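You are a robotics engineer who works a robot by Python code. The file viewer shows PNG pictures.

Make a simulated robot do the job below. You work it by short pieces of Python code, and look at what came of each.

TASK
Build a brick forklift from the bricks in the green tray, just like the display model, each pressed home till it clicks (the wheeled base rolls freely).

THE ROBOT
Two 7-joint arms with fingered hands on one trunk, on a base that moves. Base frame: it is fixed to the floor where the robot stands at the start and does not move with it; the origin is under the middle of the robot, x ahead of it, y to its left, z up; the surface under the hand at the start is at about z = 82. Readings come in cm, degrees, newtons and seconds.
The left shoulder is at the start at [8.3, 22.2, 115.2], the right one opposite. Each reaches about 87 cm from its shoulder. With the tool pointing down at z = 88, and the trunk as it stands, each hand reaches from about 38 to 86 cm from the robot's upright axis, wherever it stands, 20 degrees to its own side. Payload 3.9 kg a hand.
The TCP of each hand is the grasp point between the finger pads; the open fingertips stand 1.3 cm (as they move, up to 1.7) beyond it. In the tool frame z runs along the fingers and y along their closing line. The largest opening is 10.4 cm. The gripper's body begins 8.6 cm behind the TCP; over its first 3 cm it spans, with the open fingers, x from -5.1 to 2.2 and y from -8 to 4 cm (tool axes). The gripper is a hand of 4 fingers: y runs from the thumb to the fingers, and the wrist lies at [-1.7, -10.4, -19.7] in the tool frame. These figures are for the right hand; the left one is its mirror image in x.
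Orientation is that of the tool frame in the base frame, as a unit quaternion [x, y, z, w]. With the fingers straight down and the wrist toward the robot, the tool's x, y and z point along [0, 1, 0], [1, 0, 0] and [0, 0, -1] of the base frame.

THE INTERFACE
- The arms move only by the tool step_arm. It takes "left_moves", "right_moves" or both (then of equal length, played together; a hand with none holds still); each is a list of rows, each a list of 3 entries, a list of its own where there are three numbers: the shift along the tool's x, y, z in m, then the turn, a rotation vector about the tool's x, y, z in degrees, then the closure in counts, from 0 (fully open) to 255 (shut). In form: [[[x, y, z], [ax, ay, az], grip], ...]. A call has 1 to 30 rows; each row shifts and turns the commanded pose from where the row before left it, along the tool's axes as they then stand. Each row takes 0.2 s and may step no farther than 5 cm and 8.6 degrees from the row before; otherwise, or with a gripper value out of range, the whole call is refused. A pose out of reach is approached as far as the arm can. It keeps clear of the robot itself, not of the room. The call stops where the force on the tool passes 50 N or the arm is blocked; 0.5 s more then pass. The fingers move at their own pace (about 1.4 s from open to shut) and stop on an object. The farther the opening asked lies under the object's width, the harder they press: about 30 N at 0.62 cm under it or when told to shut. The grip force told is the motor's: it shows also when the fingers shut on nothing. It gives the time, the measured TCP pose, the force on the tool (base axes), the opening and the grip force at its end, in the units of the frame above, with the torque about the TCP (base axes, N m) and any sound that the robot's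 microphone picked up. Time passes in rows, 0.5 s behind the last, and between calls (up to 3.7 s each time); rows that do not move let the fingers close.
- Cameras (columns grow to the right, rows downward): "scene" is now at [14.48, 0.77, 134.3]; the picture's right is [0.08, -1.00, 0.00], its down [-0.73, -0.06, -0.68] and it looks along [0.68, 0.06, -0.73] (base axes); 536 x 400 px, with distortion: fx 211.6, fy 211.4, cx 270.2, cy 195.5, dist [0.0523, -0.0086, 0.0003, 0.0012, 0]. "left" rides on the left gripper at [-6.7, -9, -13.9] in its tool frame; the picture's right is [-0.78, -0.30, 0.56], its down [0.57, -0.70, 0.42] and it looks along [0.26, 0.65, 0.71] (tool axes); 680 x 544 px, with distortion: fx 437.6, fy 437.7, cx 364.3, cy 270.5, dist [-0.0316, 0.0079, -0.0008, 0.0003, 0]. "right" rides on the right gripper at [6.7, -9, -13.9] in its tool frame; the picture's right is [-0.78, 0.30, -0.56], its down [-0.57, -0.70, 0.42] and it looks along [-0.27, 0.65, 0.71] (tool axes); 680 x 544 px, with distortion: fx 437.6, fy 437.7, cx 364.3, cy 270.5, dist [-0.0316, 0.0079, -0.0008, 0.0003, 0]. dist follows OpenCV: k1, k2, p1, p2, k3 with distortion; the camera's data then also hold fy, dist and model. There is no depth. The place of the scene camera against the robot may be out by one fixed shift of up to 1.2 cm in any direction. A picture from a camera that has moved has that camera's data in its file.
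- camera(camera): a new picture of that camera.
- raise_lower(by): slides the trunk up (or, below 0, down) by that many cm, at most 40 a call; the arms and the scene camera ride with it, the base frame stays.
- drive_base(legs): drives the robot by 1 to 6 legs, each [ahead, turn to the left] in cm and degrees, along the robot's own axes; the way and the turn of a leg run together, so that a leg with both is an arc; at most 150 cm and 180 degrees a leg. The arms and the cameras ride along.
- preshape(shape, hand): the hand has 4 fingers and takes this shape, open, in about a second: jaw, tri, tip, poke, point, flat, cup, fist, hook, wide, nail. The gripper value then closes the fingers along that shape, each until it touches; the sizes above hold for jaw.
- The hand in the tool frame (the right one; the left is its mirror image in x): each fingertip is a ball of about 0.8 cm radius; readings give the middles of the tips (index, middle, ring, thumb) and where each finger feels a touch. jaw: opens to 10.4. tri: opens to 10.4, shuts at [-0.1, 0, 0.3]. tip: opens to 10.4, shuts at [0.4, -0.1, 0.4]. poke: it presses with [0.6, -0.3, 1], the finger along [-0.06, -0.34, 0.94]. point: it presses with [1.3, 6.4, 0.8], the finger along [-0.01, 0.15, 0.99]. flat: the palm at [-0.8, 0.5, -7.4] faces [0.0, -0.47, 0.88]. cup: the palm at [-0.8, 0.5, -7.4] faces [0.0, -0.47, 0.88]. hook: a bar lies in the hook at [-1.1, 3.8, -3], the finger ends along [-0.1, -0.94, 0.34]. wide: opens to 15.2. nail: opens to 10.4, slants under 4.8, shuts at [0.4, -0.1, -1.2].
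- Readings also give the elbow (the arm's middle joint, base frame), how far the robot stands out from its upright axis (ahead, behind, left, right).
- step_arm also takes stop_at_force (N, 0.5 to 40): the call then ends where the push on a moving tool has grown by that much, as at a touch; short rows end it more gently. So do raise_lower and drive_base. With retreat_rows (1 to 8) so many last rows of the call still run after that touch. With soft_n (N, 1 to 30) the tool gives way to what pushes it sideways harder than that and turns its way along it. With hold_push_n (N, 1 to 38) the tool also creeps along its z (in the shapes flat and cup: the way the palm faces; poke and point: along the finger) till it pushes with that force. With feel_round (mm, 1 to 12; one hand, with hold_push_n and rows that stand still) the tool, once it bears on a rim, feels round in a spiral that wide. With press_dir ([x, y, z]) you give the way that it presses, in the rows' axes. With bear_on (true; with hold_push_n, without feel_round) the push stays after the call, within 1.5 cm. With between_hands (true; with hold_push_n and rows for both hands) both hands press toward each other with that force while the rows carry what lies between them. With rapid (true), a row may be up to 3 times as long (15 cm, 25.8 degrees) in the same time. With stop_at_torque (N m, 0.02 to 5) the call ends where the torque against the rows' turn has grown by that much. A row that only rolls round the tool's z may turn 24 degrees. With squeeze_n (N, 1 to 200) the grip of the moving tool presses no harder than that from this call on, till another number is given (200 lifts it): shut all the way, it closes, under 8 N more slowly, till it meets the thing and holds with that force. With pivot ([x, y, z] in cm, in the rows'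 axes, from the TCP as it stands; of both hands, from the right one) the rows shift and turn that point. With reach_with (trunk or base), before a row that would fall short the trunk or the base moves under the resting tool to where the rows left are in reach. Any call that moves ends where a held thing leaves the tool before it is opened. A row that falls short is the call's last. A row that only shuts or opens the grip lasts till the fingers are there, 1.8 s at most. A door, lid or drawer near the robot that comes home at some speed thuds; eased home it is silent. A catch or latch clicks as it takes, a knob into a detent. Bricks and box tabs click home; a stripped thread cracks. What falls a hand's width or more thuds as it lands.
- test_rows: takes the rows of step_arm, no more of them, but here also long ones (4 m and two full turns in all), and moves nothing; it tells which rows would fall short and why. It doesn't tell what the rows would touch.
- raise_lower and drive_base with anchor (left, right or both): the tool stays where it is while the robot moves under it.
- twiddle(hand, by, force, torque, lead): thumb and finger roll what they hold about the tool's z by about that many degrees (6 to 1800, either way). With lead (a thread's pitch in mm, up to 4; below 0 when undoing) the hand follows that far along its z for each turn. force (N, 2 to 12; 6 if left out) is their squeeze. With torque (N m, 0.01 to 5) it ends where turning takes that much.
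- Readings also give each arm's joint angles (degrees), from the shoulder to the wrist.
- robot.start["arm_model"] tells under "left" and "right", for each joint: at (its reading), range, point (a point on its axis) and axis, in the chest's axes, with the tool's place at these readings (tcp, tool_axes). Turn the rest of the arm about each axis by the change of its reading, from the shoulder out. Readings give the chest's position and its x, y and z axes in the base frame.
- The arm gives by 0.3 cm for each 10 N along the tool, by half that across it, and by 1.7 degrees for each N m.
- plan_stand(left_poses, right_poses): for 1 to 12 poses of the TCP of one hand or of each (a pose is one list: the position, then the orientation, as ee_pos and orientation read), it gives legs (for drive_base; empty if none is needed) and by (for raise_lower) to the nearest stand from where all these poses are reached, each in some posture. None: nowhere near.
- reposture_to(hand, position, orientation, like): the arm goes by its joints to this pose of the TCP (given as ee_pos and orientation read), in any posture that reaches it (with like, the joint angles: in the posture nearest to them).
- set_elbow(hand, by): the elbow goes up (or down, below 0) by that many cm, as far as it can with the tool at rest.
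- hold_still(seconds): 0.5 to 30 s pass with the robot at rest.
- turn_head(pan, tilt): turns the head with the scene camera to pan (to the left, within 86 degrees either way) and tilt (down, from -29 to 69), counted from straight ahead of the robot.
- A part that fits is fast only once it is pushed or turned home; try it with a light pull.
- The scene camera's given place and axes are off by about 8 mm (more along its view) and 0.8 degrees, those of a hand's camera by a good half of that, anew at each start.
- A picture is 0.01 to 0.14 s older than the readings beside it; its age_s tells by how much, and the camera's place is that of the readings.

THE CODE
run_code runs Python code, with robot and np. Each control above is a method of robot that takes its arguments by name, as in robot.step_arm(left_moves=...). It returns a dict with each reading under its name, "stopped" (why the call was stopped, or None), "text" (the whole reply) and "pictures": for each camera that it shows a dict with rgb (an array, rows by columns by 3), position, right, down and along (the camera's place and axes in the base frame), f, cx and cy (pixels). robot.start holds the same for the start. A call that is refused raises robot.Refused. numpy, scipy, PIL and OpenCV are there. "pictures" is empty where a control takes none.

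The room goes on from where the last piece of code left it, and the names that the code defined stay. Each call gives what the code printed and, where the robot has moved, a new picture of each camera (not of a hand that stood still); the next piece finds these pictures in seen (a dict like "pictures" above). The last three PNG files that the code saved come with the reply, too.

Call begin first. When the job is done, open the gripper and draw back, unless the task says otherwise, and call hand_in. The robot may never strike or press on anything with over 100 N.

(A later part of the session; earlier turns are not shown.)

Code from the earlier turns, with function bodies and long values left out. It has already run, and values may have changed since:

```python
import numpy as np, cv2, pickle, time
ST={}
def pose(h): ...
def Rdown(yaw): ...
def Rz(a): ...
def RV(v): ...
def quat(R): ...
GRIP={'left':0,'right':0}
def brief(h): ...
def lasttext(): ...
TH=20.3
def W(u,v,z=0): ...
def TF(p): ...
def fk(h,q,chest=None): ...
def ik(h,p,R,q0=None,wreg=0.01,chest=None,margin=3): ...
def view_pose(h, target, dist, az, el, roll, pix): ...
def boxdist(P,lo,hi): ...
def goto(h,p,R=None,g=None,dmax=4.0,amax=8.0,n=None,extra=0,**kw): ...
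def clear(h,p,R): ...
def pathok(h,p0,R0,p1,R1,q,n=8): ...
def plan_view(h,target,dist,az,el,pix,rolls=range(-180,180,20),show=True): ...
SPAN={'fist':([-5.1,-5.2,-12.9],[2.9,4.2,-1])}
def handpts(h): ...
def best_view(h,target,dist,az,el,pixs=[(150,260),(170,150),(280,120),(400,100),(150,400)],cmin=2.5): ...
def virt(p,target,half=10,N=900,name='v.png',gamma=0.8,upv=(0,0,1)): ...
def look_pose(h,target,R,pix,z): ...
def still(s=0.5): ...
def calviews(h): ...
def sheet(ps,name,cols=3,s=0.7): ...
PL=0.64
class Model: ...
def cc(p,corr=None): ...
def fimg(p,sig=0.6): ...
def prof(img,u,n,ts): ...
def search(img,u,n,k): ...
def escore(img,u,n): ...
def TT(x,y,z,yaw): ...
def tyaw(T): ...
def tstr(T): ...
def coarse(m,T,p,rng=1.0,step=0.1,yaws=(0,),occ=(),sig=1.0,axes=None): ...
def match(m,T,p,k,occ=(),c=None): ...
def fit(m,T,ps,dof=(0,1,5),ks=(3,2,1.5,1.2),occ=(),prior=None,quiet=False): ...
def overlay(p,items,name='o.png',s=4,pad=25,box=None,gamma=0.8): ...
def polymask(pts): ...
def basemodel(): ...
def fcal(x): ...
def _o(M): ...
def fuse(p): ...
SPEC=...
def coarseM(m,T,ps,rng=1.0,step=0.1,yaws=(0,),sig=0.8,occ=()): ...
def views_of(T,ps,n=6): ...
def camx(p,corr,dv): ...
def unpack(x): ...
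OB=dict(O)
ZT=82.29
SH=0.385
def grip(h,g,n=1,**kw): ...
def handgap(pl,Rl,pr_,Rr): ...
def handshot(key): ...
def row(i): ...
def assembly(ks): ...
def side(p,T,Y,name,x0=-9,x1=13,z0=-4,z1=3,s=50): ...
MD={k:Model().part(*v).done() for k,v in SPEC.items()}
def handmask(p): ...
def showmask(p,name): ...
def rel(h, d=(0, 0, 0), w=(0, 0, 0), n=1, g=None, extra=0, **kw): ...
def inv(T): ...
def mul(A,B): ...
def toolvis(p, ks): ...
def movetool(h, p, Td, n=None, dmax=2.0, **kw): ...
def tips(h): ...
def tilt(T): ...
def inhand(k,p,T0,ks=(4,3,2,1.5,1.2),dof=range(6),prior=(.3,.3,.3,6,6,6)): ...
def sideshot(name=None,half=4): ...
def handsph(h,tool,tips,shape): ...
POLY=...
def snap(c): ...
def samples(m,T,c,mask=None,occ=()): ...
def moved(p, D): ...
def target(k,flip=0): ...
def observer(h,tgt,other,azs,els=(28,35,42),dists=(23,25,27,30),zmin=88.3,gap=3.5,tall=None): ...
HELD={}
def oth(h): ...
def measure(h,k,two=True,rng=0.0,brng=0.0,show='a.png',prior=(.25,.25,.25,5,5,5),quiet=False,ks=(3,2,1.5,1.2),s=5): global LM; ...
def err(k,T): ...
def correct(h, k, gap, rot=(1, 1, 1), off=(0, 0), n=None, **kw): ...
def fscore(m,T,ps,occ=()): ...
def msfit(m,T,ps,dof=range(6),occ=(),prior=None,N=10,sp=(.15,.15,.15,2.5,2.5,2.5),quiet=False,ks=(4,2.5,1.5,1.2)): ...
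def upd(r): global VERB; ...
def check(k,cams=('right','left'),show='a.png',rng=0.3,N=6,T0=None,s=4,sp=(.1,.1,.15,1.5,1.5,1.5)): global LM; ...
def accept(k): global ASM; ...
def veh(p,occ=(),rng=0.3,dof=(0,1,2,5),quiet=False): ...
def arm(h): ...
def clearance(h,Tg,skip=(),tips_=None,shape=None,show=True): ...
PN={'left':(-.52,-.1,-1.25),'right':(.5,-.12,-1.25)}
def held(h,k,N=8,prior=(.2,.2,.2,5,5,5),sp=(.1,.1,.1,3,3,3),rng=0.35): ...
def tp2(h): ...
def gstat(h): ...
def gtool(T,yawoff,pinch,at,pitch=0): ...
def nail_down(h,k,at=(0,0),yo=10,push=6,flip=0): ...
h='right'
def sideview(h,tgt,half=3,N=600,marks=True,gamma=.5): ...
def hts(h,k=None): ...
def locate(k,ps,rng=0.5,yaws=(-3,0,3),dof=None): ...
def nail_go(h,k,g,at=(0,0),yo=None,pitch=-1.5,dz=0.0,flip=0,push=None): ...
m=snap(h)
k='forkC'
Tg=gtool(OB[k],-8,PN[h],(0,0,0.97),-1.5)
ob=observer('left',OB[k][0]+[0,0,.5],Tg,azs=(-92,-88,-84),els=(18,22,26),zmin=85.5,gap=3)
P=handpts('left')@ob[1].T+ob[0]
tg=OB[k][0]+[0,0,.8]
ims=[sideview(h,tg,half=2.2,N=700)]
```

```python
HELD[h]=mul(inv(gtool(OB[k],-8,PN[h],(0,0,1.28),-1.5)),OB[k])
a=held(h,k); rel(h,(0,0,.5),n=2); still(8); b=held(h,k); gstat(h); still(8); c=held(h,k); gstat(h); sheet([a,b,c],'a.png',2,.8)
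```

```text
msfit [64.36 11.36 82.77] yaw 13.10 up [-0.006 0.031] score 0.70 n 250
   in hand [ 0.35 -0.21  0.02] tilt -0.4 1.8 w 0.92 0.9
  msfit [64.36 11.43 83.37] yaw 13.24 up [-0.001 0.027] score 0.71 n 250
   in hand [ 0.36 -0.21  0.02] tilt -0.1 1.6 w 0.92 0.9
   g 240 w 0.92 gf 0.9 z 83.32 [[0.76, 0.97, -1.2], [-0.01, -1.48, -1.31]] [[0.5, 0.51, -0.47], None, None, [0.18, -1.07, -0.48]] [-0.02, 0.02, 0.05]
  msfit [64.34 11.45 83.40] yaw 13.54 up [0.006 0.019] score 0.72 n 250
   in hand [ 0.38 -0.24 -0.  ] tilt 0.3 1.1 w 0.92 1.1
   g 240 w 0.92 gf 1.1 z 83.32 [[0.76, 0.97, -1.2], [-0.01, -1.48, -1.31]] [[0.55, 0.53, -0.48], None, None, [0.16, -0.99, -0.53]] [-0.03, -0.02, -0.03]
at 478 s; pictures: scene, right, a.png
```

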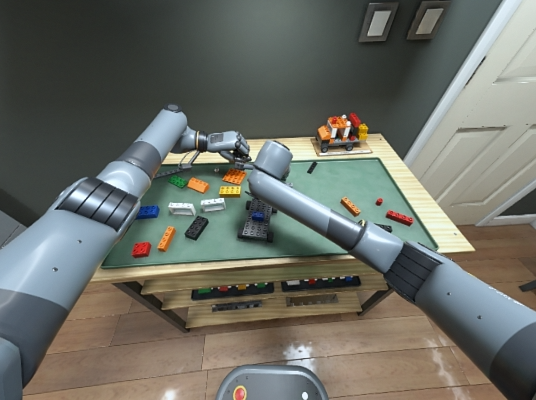

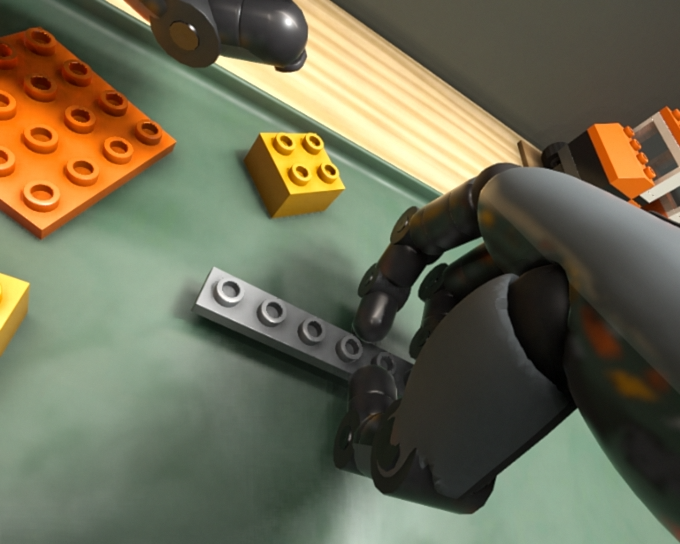

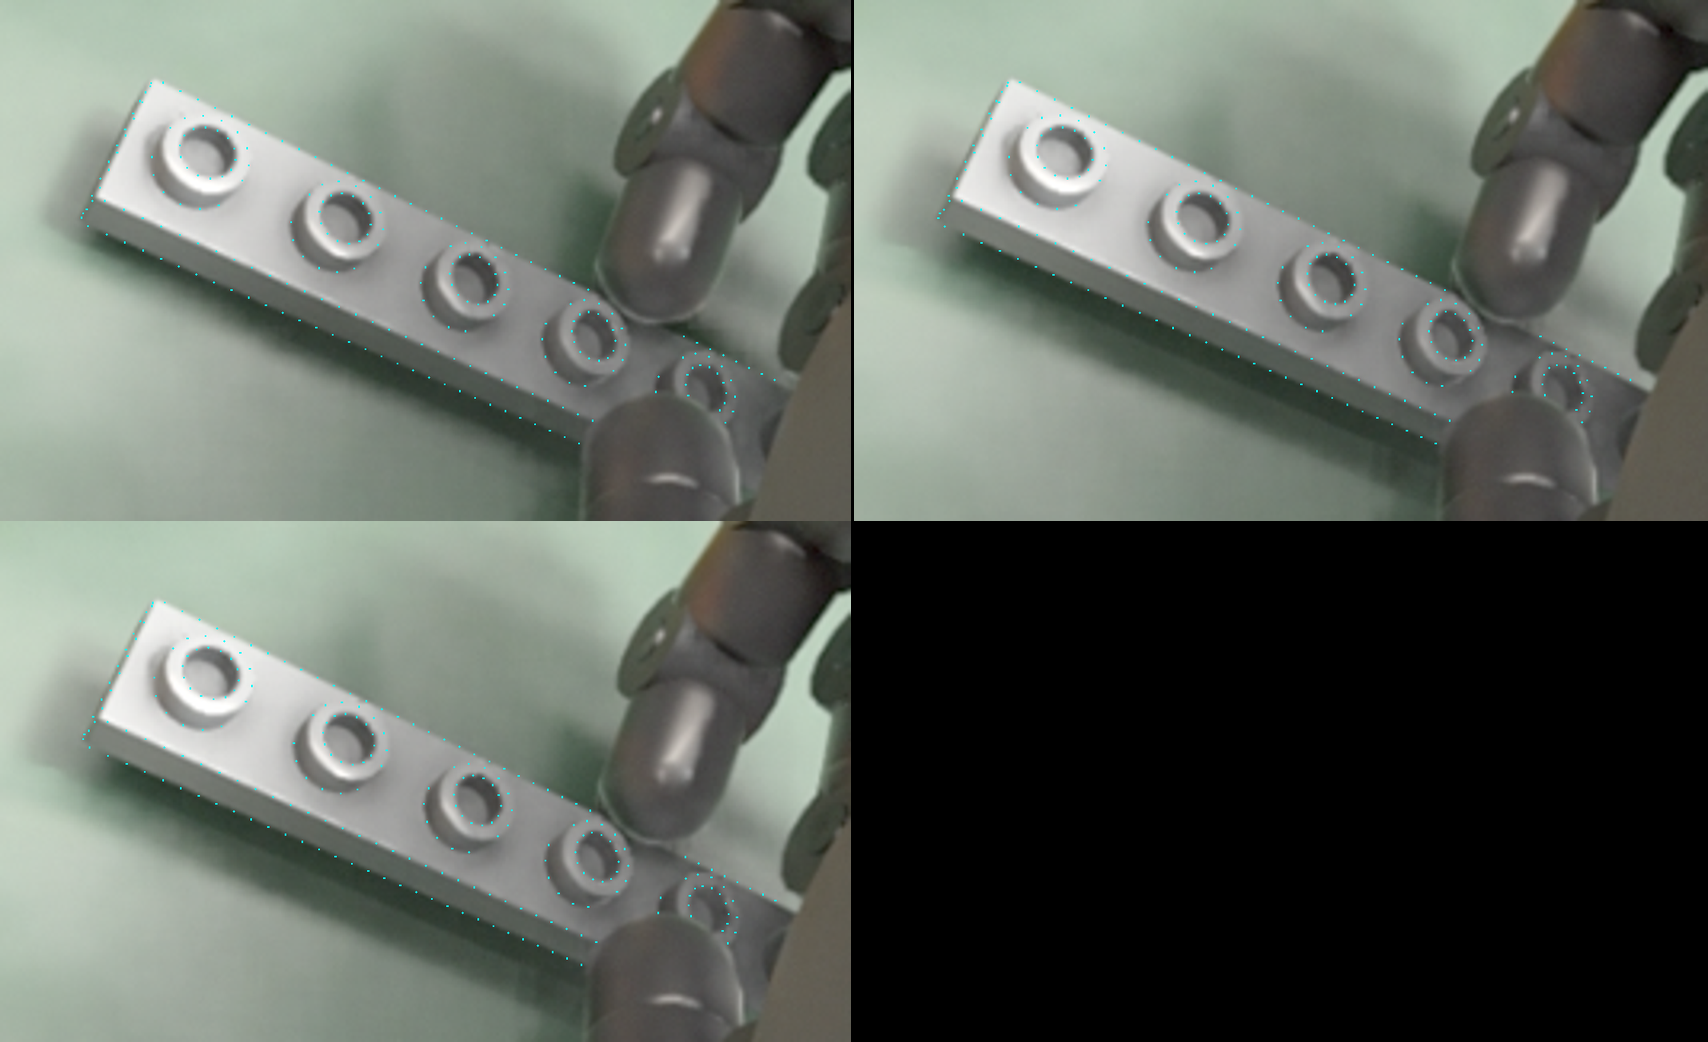

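```python
def place_pose(h,k,gap,flip=None):
    best=None
    for fl in ((0,90,180,270) if SPEC[k][1]==SPEC[k][2] else (0,180)) if flip is None else (flip,):
        Tt=mul(OB['base'],target(k,fl)); Tg=mul((Tt[0]+[0,0,gap],Tt[1]),inv(HELD[h])); yaw=np.degrees(np.arctan2(Tg[1][1,1],Tg[1][0,1]))
        d=abs((yaw-(17+(55 if h=='right' else -55))+180)%360-180)
        if best is None or d<best[0]: best=(d,Tg,Tt,yaw)
    print('   place yaw %.0f'%best[3],best[1][0]); return best[1],best[2]
Tg,Tt=place_pose(h,k,0.4)
goto('left',pose('left')[0]+W(-2,6,5),dmax=2)
ob=observer('left',Tt[0]+[0,0,.5],Tg,azs=(-100,-85,-115),els=(35,42,50))
rel(h,(0,0,6.5),n=8)
goto(h,Tg[0]+[0,0,4],Tg[1],dmax=1.2,amax=4); goto(h,Tg[0]+[0,0,2.3],Tg[1],dmax=.8); arm(h)
goto('left',ob[0]+W(0,4,4),ob[1]); goto('left',*ob,dmax=2,stop_at_force=5); still(1); gstat(h)
E=measure(h,k,brng=.3)
```

```text
place yaw 92 [54.8   9.61 85.9 ]
observer (30, 35, -100, (540, 170), 15) [64.73  3.5  90.34] [ 54.  46. -35.  70. 108. -78. -50.]
    right [43.4, 32.5, -40.4, 104.5, 67.4, -71.6, -15.0] elbow [ 27.78 -44.21  98.75]
   g 240 w 0.92 gf 1.0 z 88.16 [[0.76, 0.97, -1.2], [-0.01, -1.48, -1.31]] [[0.27, 0.62, -0.42], None, None, [0.14, -0.98, -0.43]] [-0.08, 0.12, -0.02]
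  veh right [49.36 10.87 85.62] yaw 9.82 up [0.000 0.000] score 0.65 n 911
  veh left [49.30 10.89 85.51] yaw 9.71 up [0.000 0.000] score 0.64 n 705
  msfit [4.86 -2.32 2.59] yaw 90.29 up [0.004 0.010] score 0.66 n 494
  forkC err xyz [0.06 0.08 2.59] rot [-0.6 0.2 0.3] hand [ 0.39 -0.28 -0.05]
at 493 s; pictures: scene, right, left, a.png
```

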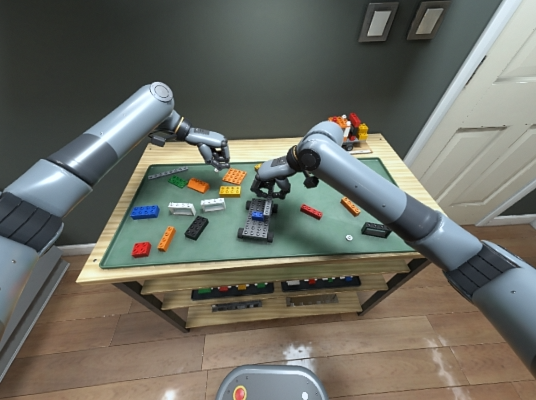

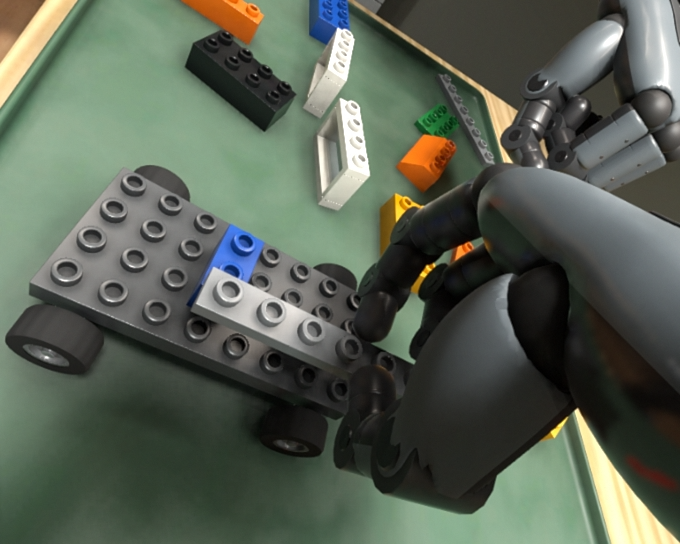

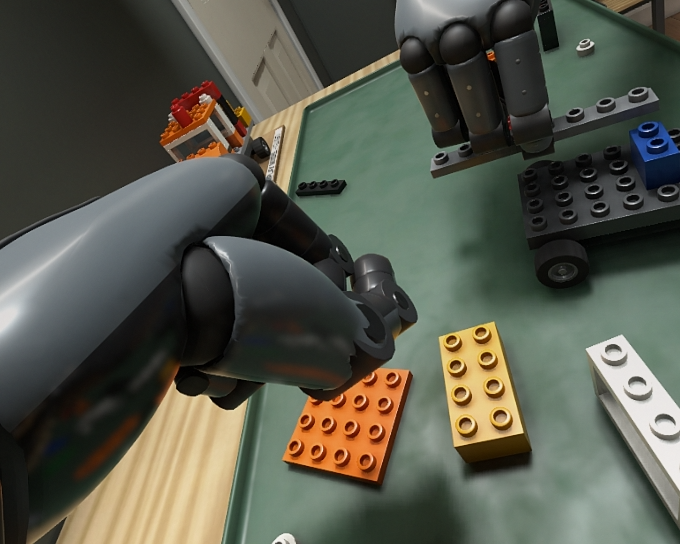

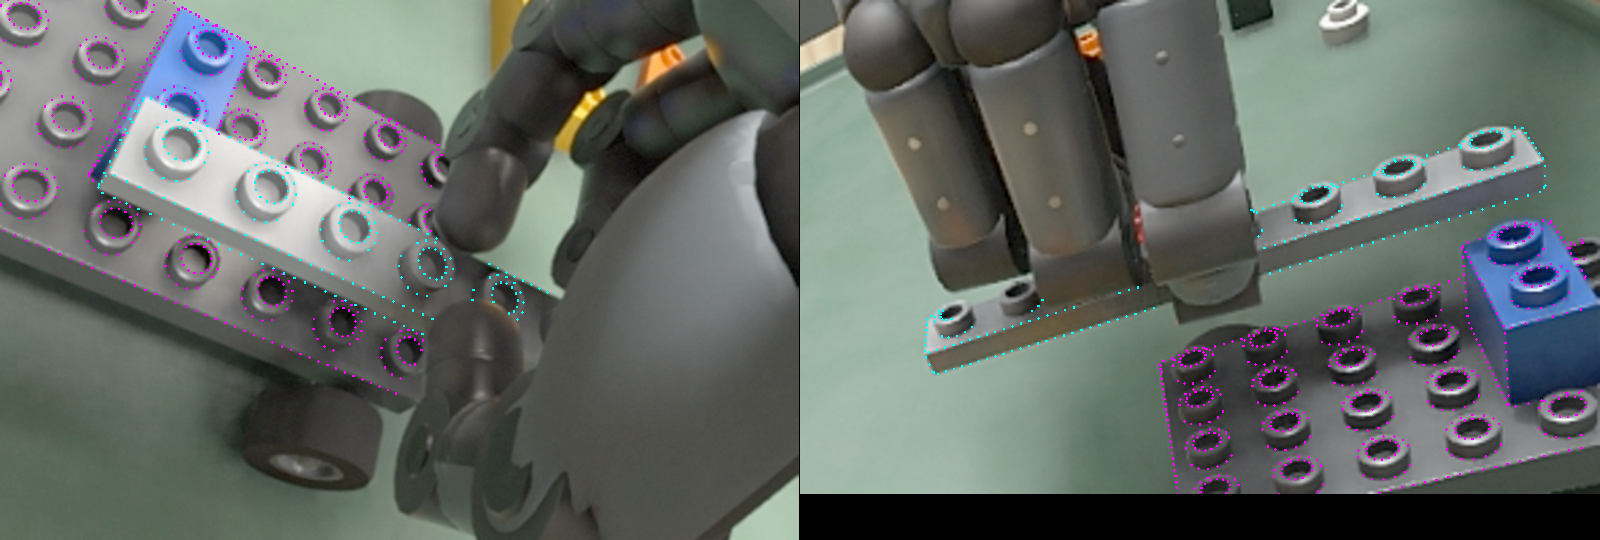

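```python
correct(h,k,2.5,off=(0,-.3)); rel(h,(0,0,-1.7),n=3); still(.5); E=measure(h,k,show=None,quiet=True,N=4)
def settle(h,k,gap,off=(0,0),tol=0.035,it=4,rot=(1,1,1),two=True,N=4):
    for i in range(it):
        correct(h,k,gap,rot=rot,off=off); still(.5); E=measure(h,k,show=None,quiet=True,N=N,two=two)
        if np.abs(E[0][:2]-off).max()<tol and abs(E[0][2]-gap)<.08 and abs(E[1][2]*rot[2])<.5: break
    return E
E=settle(h,k,0.55,off=(0,-.04)); E=measure(h,k,quiet=True,N=4); print(ST[h+'_mean force'])
```

```text
forkC err xyz [0.01 -0.28 0.78] rot [0.9 -0.2 -0.1] hand [ 0.39 -0.25 -0.03]
  forkC err xyz [0.01 -0.04 0.52] rot [-0.1 -0.1 0.1] hand [ 0.39 -0.26 -0.05]
  forkC err xyz [0.01 -0.04 0.52] rot [-0.2 -0.1 0.1] hand [ 0.39 -0.26 -0.05]
[0.13, 0.15, 0.01]
at 496 s; pictures: scene, right, a.png
```

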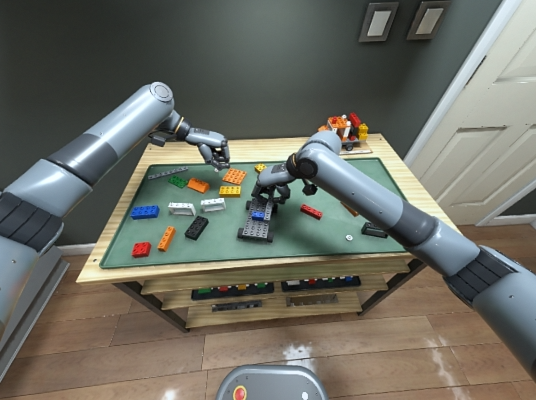

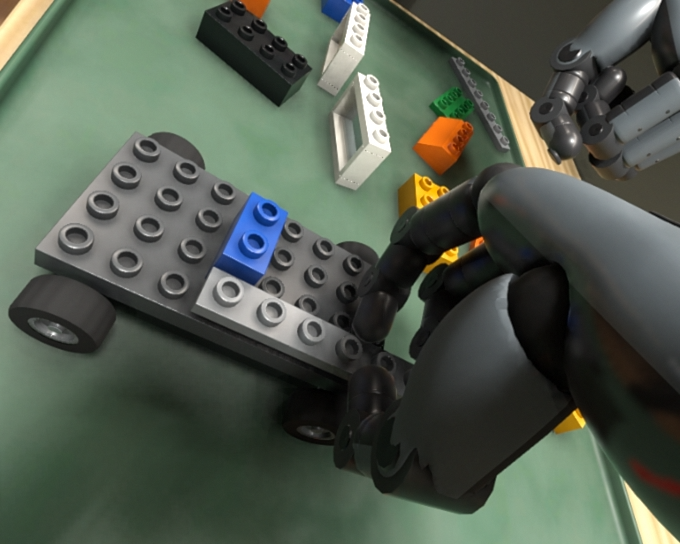

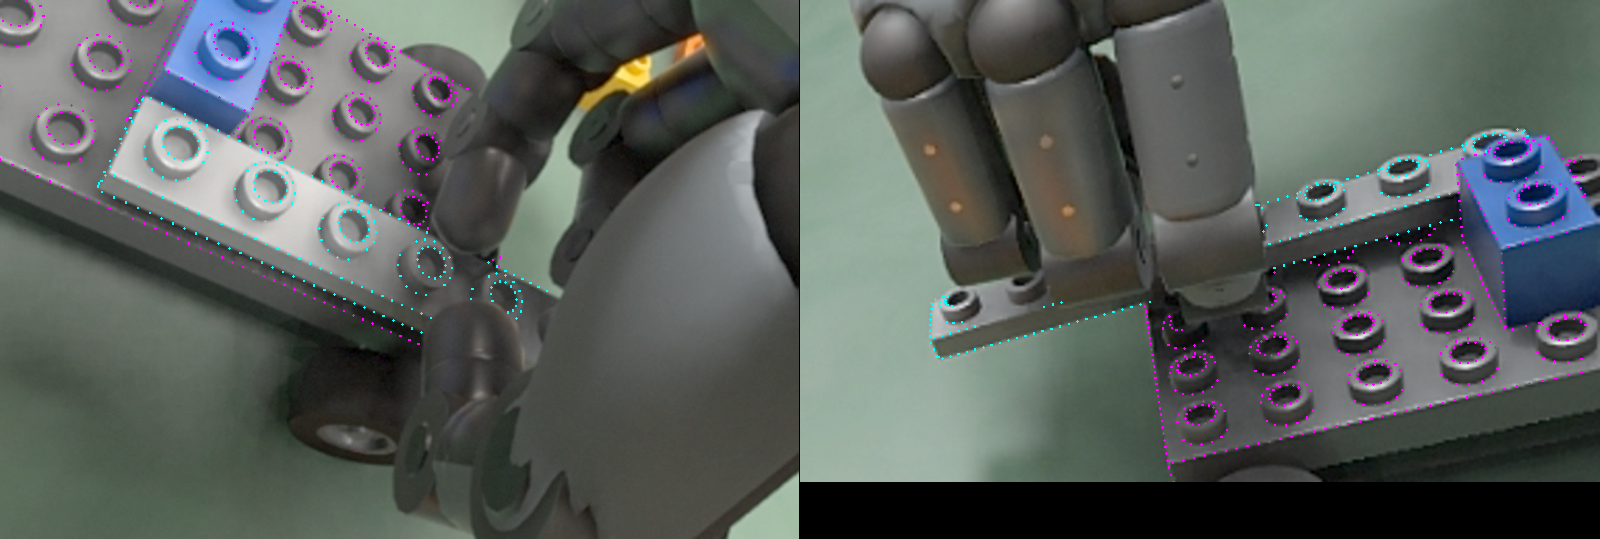

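```python
correct(h,k,0.36,off=(0,-.02)); still(.5); E=measure(h,k,show=None,quiet=True,N=4); print(ST[h+'_mean force'])
correct(h,k,0.24,off=(0,-.01),rot=(0,0,1)); still(.5); E=measure(h,k,show=None,quiet=True,N=4); print(ST[h+'_mean force']); gstat(h)
```

```text
forkC err xyz [0.00 -0.03 0.38] rot [-0.4 -0.1 -0.0] hand [ 0.37 -0.27 -0.06]
[-0.09, -0.17, -0.22]
  forkC err xyz [0.00 -0.02 0.35] rot [-0.5 0.4 -0.0] hand [ 0.38 -0.28 -0.07]
[-0.21, 0.03, 1.85]
   g 240 w 0.88 gf 0.5 z 85.83 [[0.76, 0.97, -1.2], [0.06, -1.65, -1.24]] [[0.53, 0.54, -0.52], None, None, [-0.16, -0.91, -0.61]] [-0.21, 0.03, 1.85]
at 498 s; pictures: scene
```

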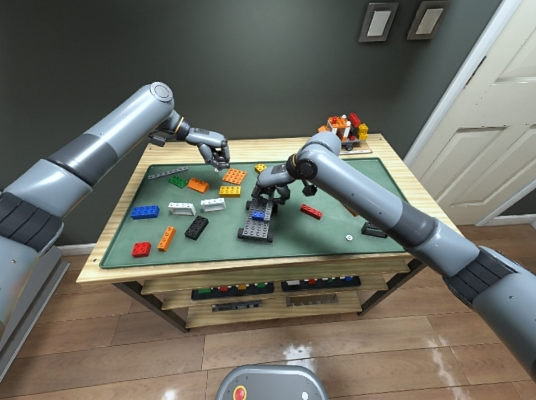

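```python
rel(h,(0,0,.08),extra=2); print(ST[h+'_mean force'])
grip(h,212); grip(h,212,2); gstat(h); rel(h,(0,0,.6),n=2); rel(h,(0,0,2.4),n=3); still(.5)
E=check(k,T0=LM['T'])
```

```text
[-0.17, -0.58, 1.34]
   g 212 w 1.82 gf 0.1 z 85.82 [[0.89, 1.58, -1.21], [0.0, -1.79, -1.36]] None [0.13, -0.05, -0.18]
  veh right [49.34 10.80 85.55] yaw 9.66 up [0.000 0.000] score 0.62 n 961
  veh left [49.28 10.87 85.51] yaw 9.65 up [0.000 0.000] score 0.68 n 588
  msfit [4.80 -2.42 0.34] yaw 90.02 up [0.009 0.009] score 0.66 n 612
  forkC err xyz [-0.00 -0.02 0.34] rot [-0.5 0.5 0.0]
at 503 s; pictures: scene, right, a.png
```

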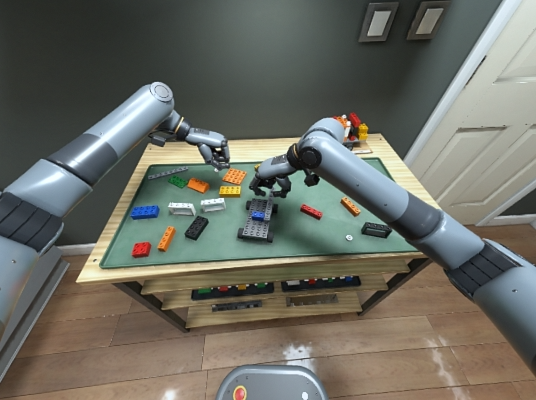

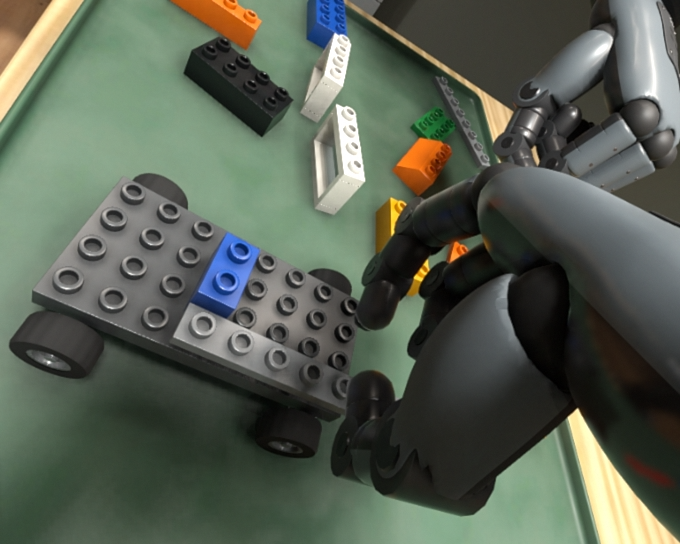

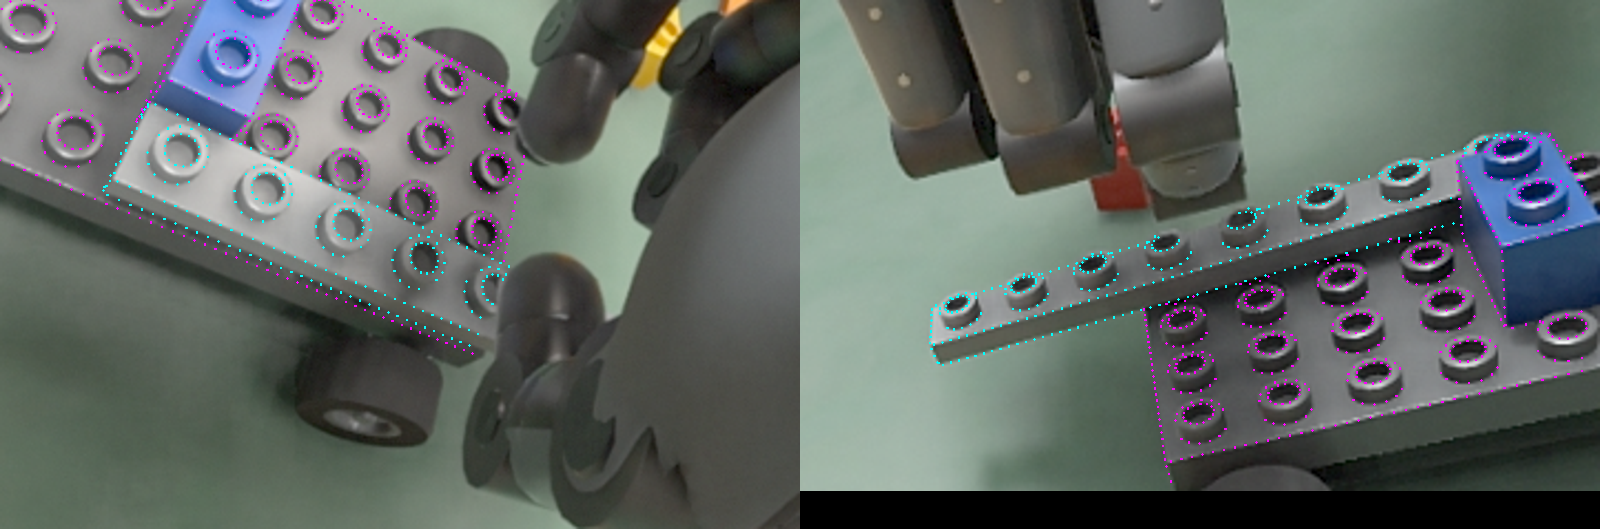

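```python
rel(h,(0,0,3),n=2); upd(robot.preshape(shape='poke',hand=h)); GRIP[h]=0; still(.5); tips(h)
def poke_pose(h,P,yaw=None,pitch=-18,V=None):
    V=OB['base'] if V is None else V
    if yaw is None: yaw=tyaw(V)+(80 if h=='right' else -80)
    R=Rdown(yaw)@RV([pitch,0,0]); tip=np.array(ST[h+'_fingertips'][0])
    return (V[0]+V[1]@np.asarray(P,float)+[0,0,.8]-R@tip,R)
P=np.array([row(5),-2.4,.34+PL+SH]); Tg=poke_pose(h,P); print(Tg[1]@[-.06,-.34,.94]); clearance(h,Tg)
goto(h,Tg[0]+[0,0,3],Tg[1],dmax=2,amax=5); goto(h,Tg[0]+[0,0,1],Tg[1],dmax=1); still(.5); arm(h)
m=snap(h); V=veh(m,occ=[(MD[k],mul(OB['base'],LM['T']))]); a=sideview(h,V[0]+V[1]@P,half=6); sheet([a],'a.png',1,1.3)
```

```text
tips [[0.62, -1.05, -0.18], [-1.02, -0.25, -4.6], [-2.98, -0.62, -5.39], [1.85, 0.2, -3.51]]
[ 0.06 -0.03 -1.  ]
   clear [(1.22, 'base'), (1.62, '*blue12'), (9.43, 'redA')]
    right [31.2, 34.7, -36.2, 114.5, 65.2, -58.4, -16.6] elbow [ 22.79 -45.88  94.96]
  veh right [49.26 10.85 85.53] yaw 9.67 up [0.000 0.000] score 0.56 n 794
at 508 s; pictures: scene, right, a.png
```

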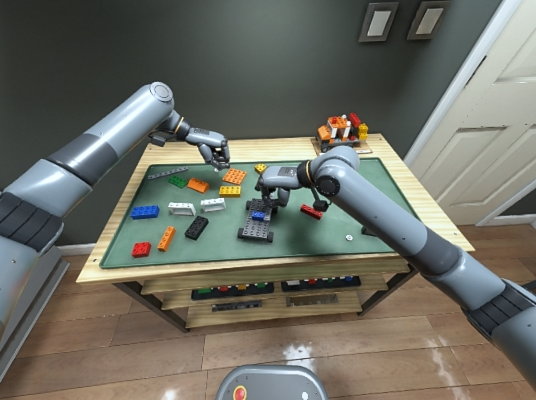

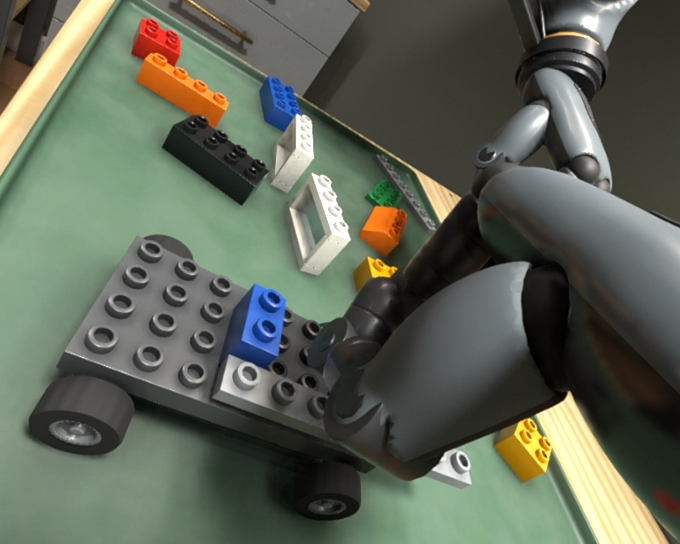

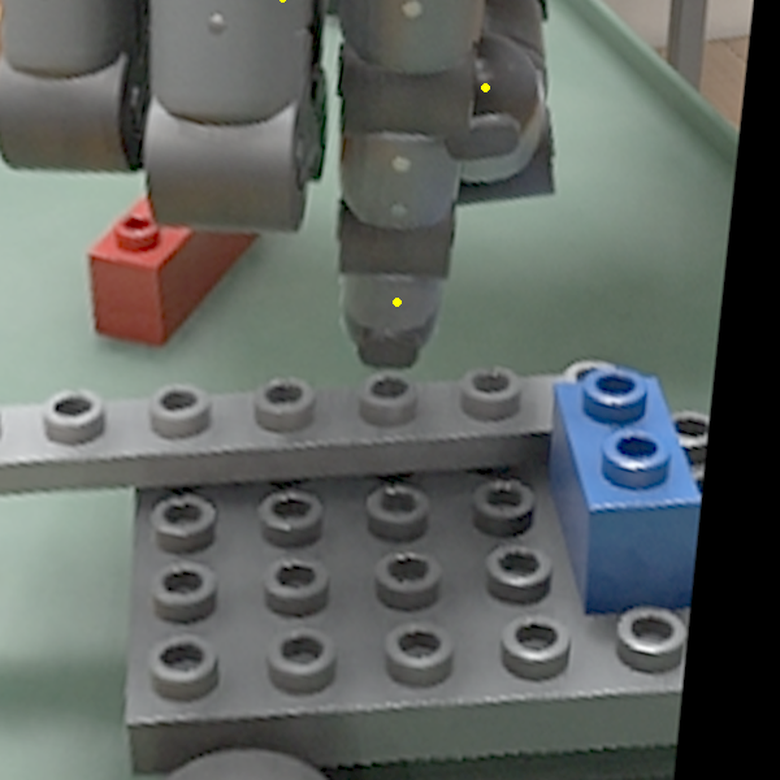

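```python
tips(h)
Tg=poke_pose(h,P,V=V); movetool(h,m,(Tg[0]+[0,0,.3],Tg[1]))
def press(h,fmax=20,step=.12,n=30,d=(0,0,-1),verbose=True,after=0):
    out=[]; clicked=0
    for i in range(n):
        r=rel(h,np.array(d)*step,extra=2); F=np.array(r.get(h+'_mean force',r[h+'_wrist_force'])); out.append('%.2f:%.1f'%(ST[h+'_ee_pos'][2],F[2])+('(%.1f,%.1f)'%(F[0],F[1]) if np.hypot(F[0],F[1])>1.5 else ''))
        clicked+=r['text'].count('click')
        if clicked>after or F[2]>fmax or r['stopped']: break
    if verbose: print('   press',' '.join(out),'CLICK' if clicked else 'no click')
    return clicked
c=press(h,fmax=18); tips(h); print(ST[h+'_touch'])
a=sideview(h,V[0]+V[1]@P,half=6); sheet([a],'a.png',1,1.3)
```

```text
tips [[0.62, -1.05, -0.18], [-1.02, -0.25, -4.6], [-2.98, -0.62, -5.39], [1.85, 0.2, -3.51]]
   >> ['heard: click']
   press 88.04:-0.1 88.05:-0.1 87.95:1.1 87.81:2.3 87.79:4.1 87.74:5.5(0.5,-2.1) 87.72:6.0(0.3,-1.9) 87.70:7.0 87.78:8.9 87.75:10.8 87.53:10.7 87.52:12.4 87.54:13.2 87.54:13.9 87.51:16.8 87.50:16.7 87.40:18.0 CLICK
   tips [[0.6, -0.88, -0.01], [-1.02, -0.25, -4.6], [-2.98, -0.62, -5.39], [1.73, 0.2, -3.36]]
[[0.55, -0.87, 0.41], None, None, None]
at 527 s; pictures: scene, right, a.png
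```

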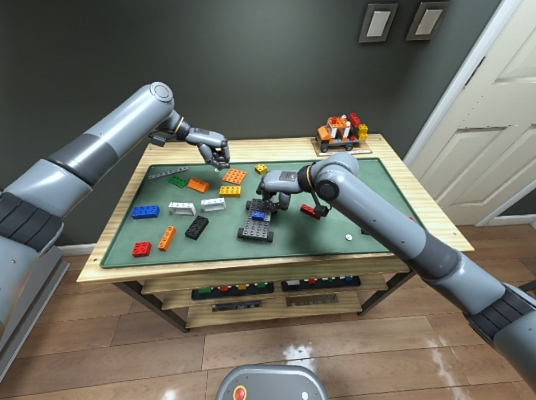

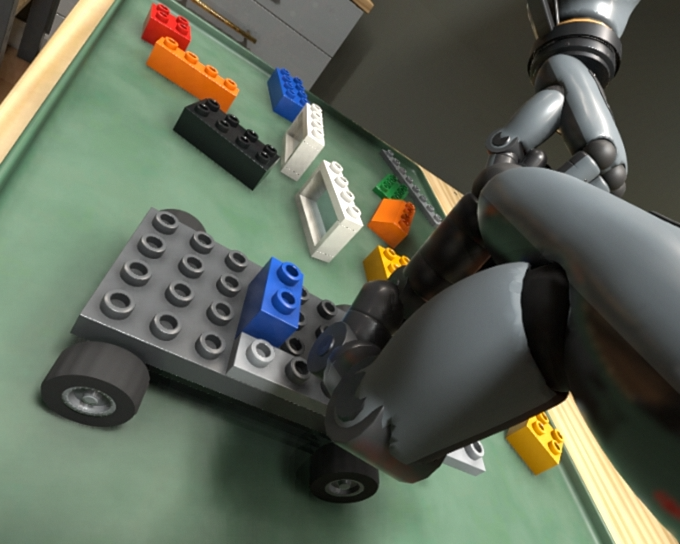

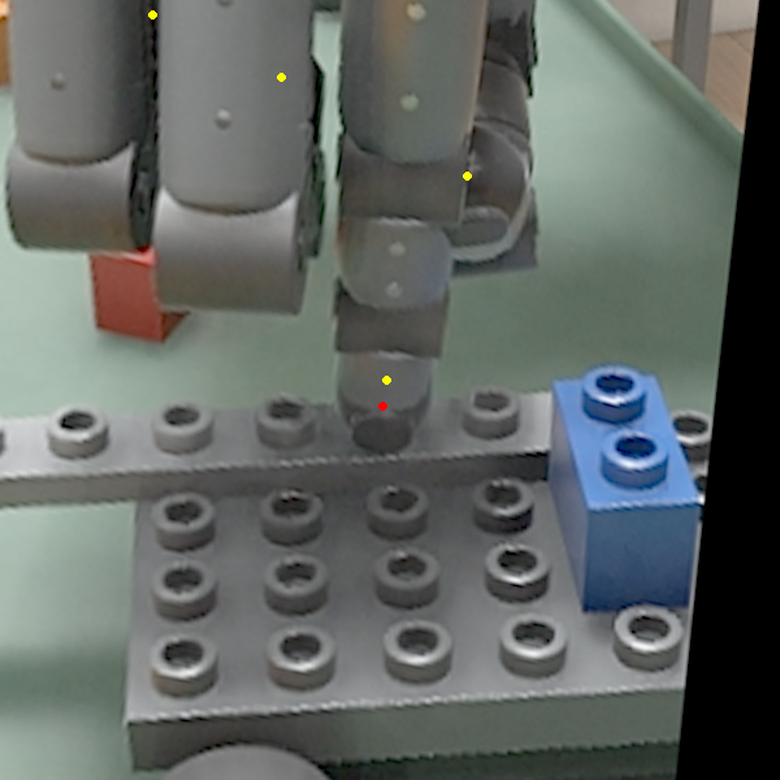

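```python
rel(h,(0,0,1.8),n=6); rel(h,(0,0,2),n=2); rel(h,W(2,-2,0)); still(.5)
E=check(k)
```

```text
veh right [49.20 10.80 85.60] yaw 9.64 up [0.000 0.000] score 0.61 n 961
  veh left [49.26 10.82 85.59] yaw 9.67 up [0.000 0.000] score 0.73 n 553
  msfit [4.80 -2.41 -0.00] yaw 90.00 up [0.000 0.011] score 0.60 n 746
  forkC err xyz [-0.00 -0.01 -0.00] rot [-0.6 0.0 0.0]
at 531 s; pictures: scene, right, a.png
```

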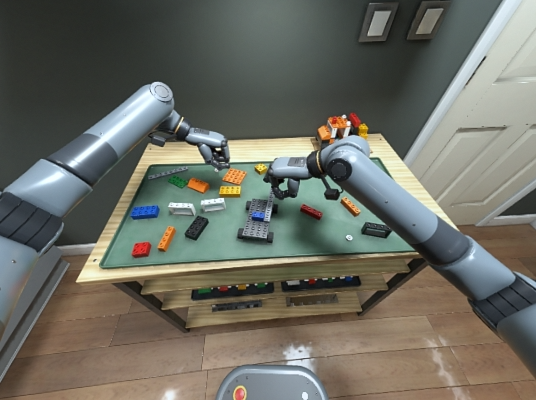

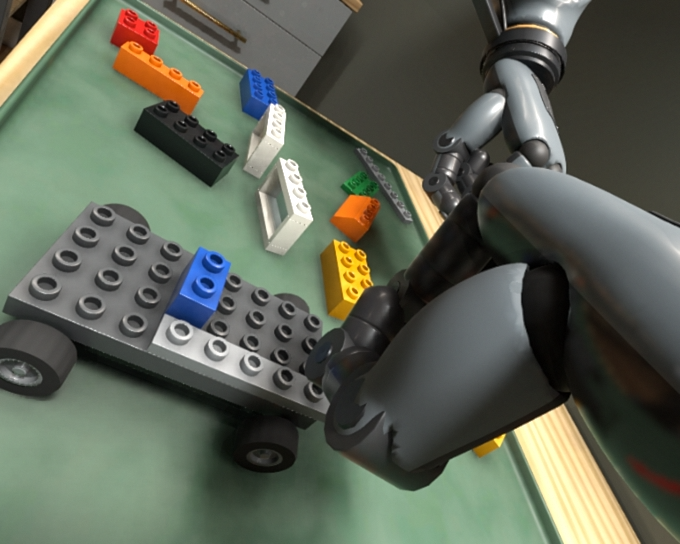

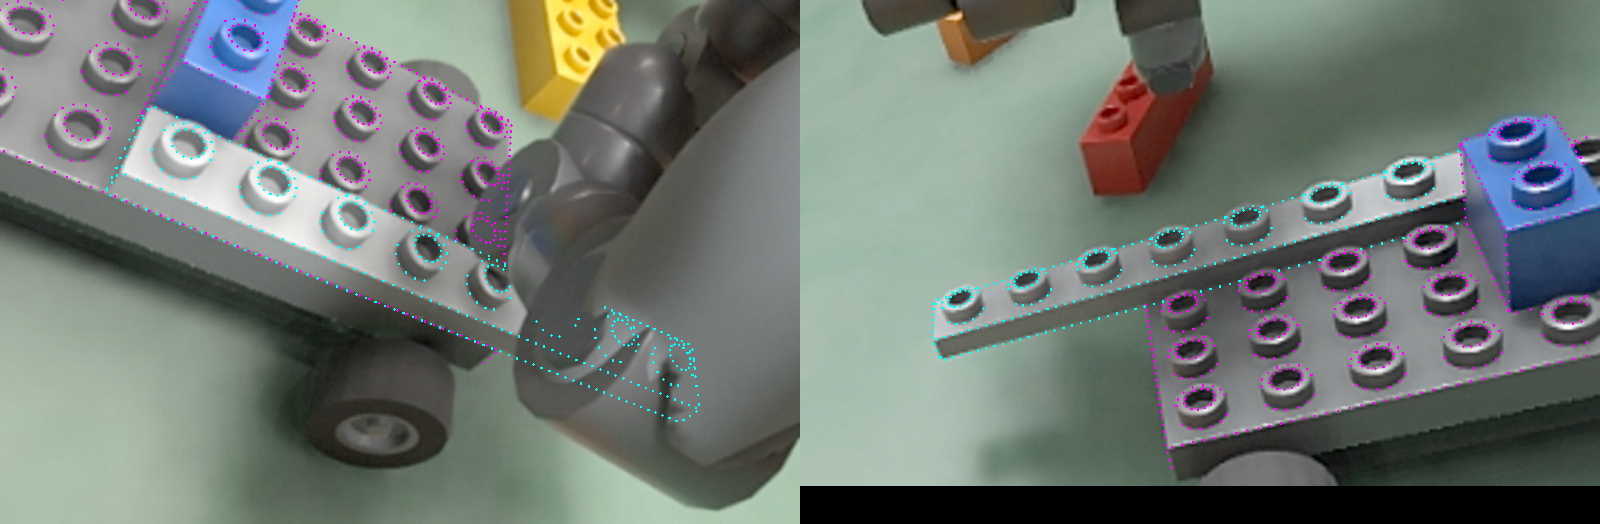

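```python
accept('forkC')
SPAN['poke']=([-5.1,-5.6,-12.9],[2.9,4.2,1.1])
_pp=[(300,345),(335,315),(358,280),(400,268),(470,185),(495,158),(680,190),(680,544),(620,544),(560,425),(440,495),(395,485),(325,445),(318,390)]
PM={'right':polymask(_pp),'left':polymask([(max(0,730-x-(50 if x>600 else 0)),y-(10 if y<540 else 0)) for x,y in _pp])|POLY['left']}
_snap1=snap
def snap(c):
    p=_snap1(c)
    if c!='scene' and p['shape']=='poke': p['mask']=PM[c]
    return p
goto('right',pose('right')[0]+W(0,-10,6),dmax=3)
h='left'; k='green'
Tg=gtool(OB[k],7,PN[h],(0,0,0.97),-1.5)
rel(h,W(-2,6,6),n=3); goto(h,Tg[0]+[0,0,12],Tg[1]); upd(robot.preshape(shape='nail',hand=h)); grip(h,163,squeeze_n=1); goto(h,Tg[0]+[0,0,4],Tg[1],dmax=2); still(.5)
def nail_pick(h,k,w,yo,at=(0,0),rise=.45,under=1.0,flip=0,pitch=-1.5,room=.55):
    g0=int(round(255*(1-(w+room)/10.4))); nail_go(h,k,g0,at=at,yo=yo,push=2,flip=flip,pitch=pitch); print('   M',ST[h+'_moment'])
    rel(h,(0,0,rise),n=3,extra=2); hts(h); m=snap(h)
    T=fit(MD[k],OB[k],[m],dof=(0,1,2,5) if SPEC[k][0]!='round' else (0,1,2),quiet=True); HELD[h]=mul(inv(m['tool']),T); print('   part in tool',HELD[h][0])
    grip(h,min(255,int(round(255*(1-(w-under)/10.4)))),10,squeeze_n=1); gstat(h)
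    rel(h,(0,0,.6),n=3,extra=2); gstat(h); return held(h,k)
a=nail_pick(h,k,3.2,7); still(3); b=held(h,k); sheet([a,b],'a.png',2,1)
```

```text
done: ['blue12', 'forkC']
   green [56.32 42.29 82.30] yaw -12.44 up [0.000 0.000] score 0.76 n 311
   clear [(0.84, 'forkL'), (3.05, 'slope'), (4.56, 'rim')]
   green [56.31 42.35 82.23] yaw -12.37 up [0.000 0.000] score 0.70 n 288
   g 163 w 3.75 gf 0.0 z 82.01 [[-1.04, 2.52, -1.13], [-0.01, -2.74, -1.41]] None [-0.29, 0.14, 1.17]
      tip heights [0.91 1.06]
   M [-0.01, 0.01, 0.01]
      tip heights [1.16 1.3 ]
   part in tool [-0.48 -0.11  0.07]
   g 201 w 2.33 gf 1.2 z 82.28 [[-0.86, 1.67, -1.25], [0.0, -2.18, -1.27]] None [-0.21, -0.26, 0.72]
   >> ['stopped in row 5 (left hand): the held thing left the tool; the commanded pose is now the measured one']
   g 201 w 2.25 gf 0.0 z 82.85 [[-0.9, 1.83, -1.22], [-0.08, -2.01, -1.28]] None [0.47, -0.13, 0.37]
  msfit [56.47 42.36 82.26] yaw -15.22 up [0.003 -0.011] score 0.69 n 266
   in hand [-0.53  0.03  0.66] tilt 0.2 -0.6 w 2.25 0.0
  msfit [56.48 42.35 82.24] yaw -15.24 up [0.004 -0.011] score 0.67 n 266
   in hand [-0.52  0.05  0.65] tilt 0.2 -0.6 w 2.25 0.0
at 553 s; pictures: scene, right, left, a.png
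```

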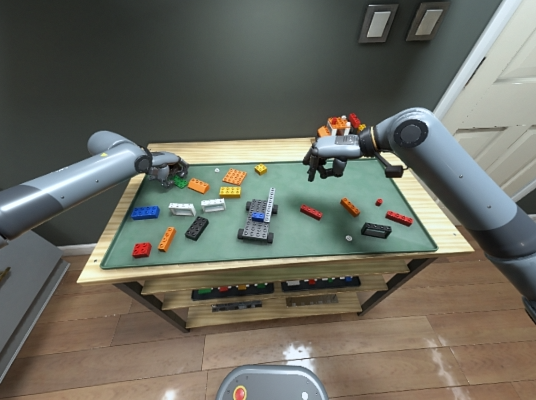

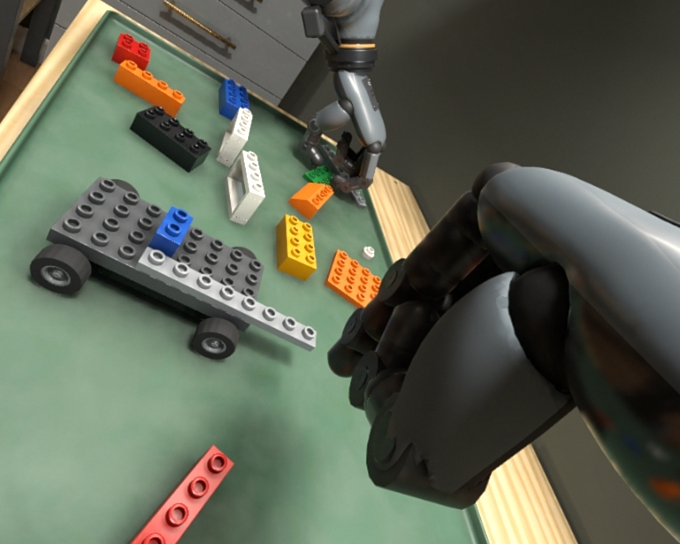

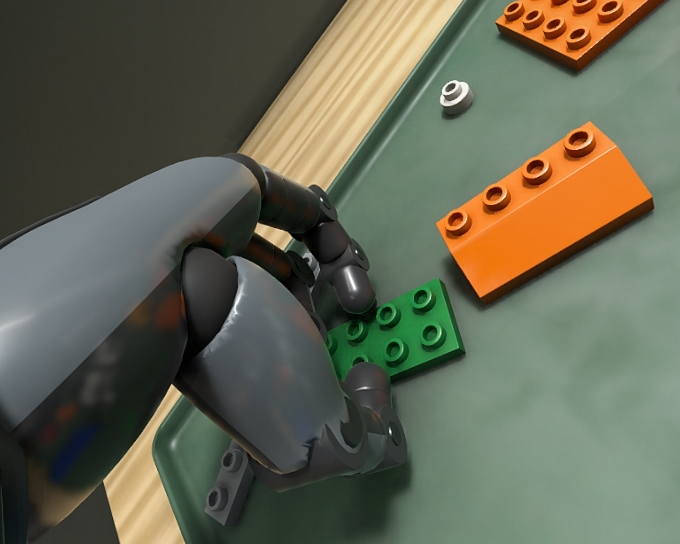

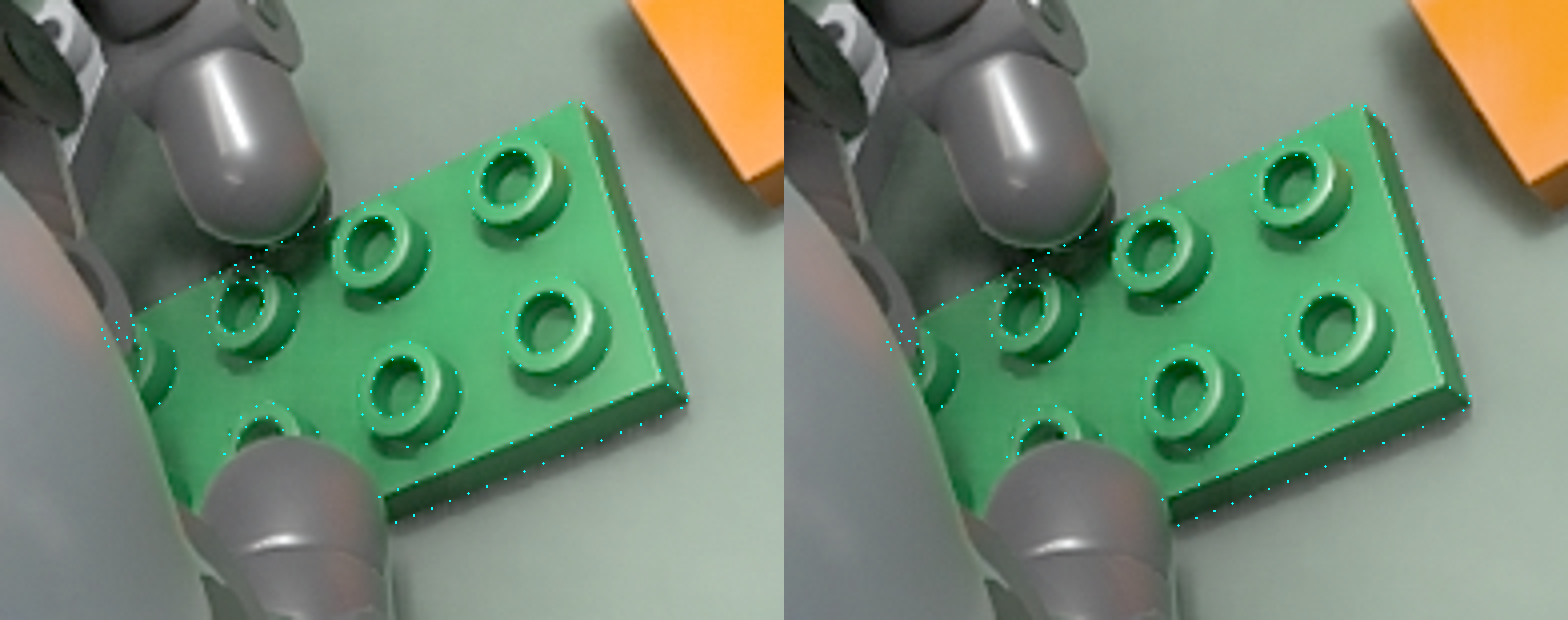

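```python
grip(h,163); rel(h,(0,0,2),n=2); still(.5); m=snap(h); OB[k]=(np.array([56.48,42.35,ZT]),Rz(-15.2)); OB[k]=locate(k,[m])
Tg=gtool(OB[k],7,PN[h],(0,0,0.97),-1.5)
upd(robot.preshape(shape='fist',hand='right'))
ob=observer('right',OB[k][0]+[0,0,.5],Tg,azs=(57,65,75,85),els=(28,32,36),dists=(25,27,30,33),zmin=87,gap=3)
if ob: clearance('right',ob); q,e=ik('right',*ob); print(TF(fk('right',q)[2]))
```

```text
green [56.53 42.30 82.27] yaw -15.37 up [0.000 0.000] score 0.74 n 306
observer (25, 28, 57, (540, 170), -60) [71.46  8.3  89.93] [ 54.  -3. -41.  61.  27. -32. -20.]
   clear [(6.72, 'slope'), (8.1, 'whiteL'), (8.63, 'roof')]
[[  6.14 -25.   114.7 ]
 [  7.44 -31.78 115.5 ]
 [ 14.08 -30.7  110.01]
 [ 30.45 -25.82  98.75]
 [ 38.94 -18.38  97.99]
 [ 58.27  -4.86 102.28]
 [ 61.8   -1.26 100.08]]
at 557 s; pictures: scene, left
```

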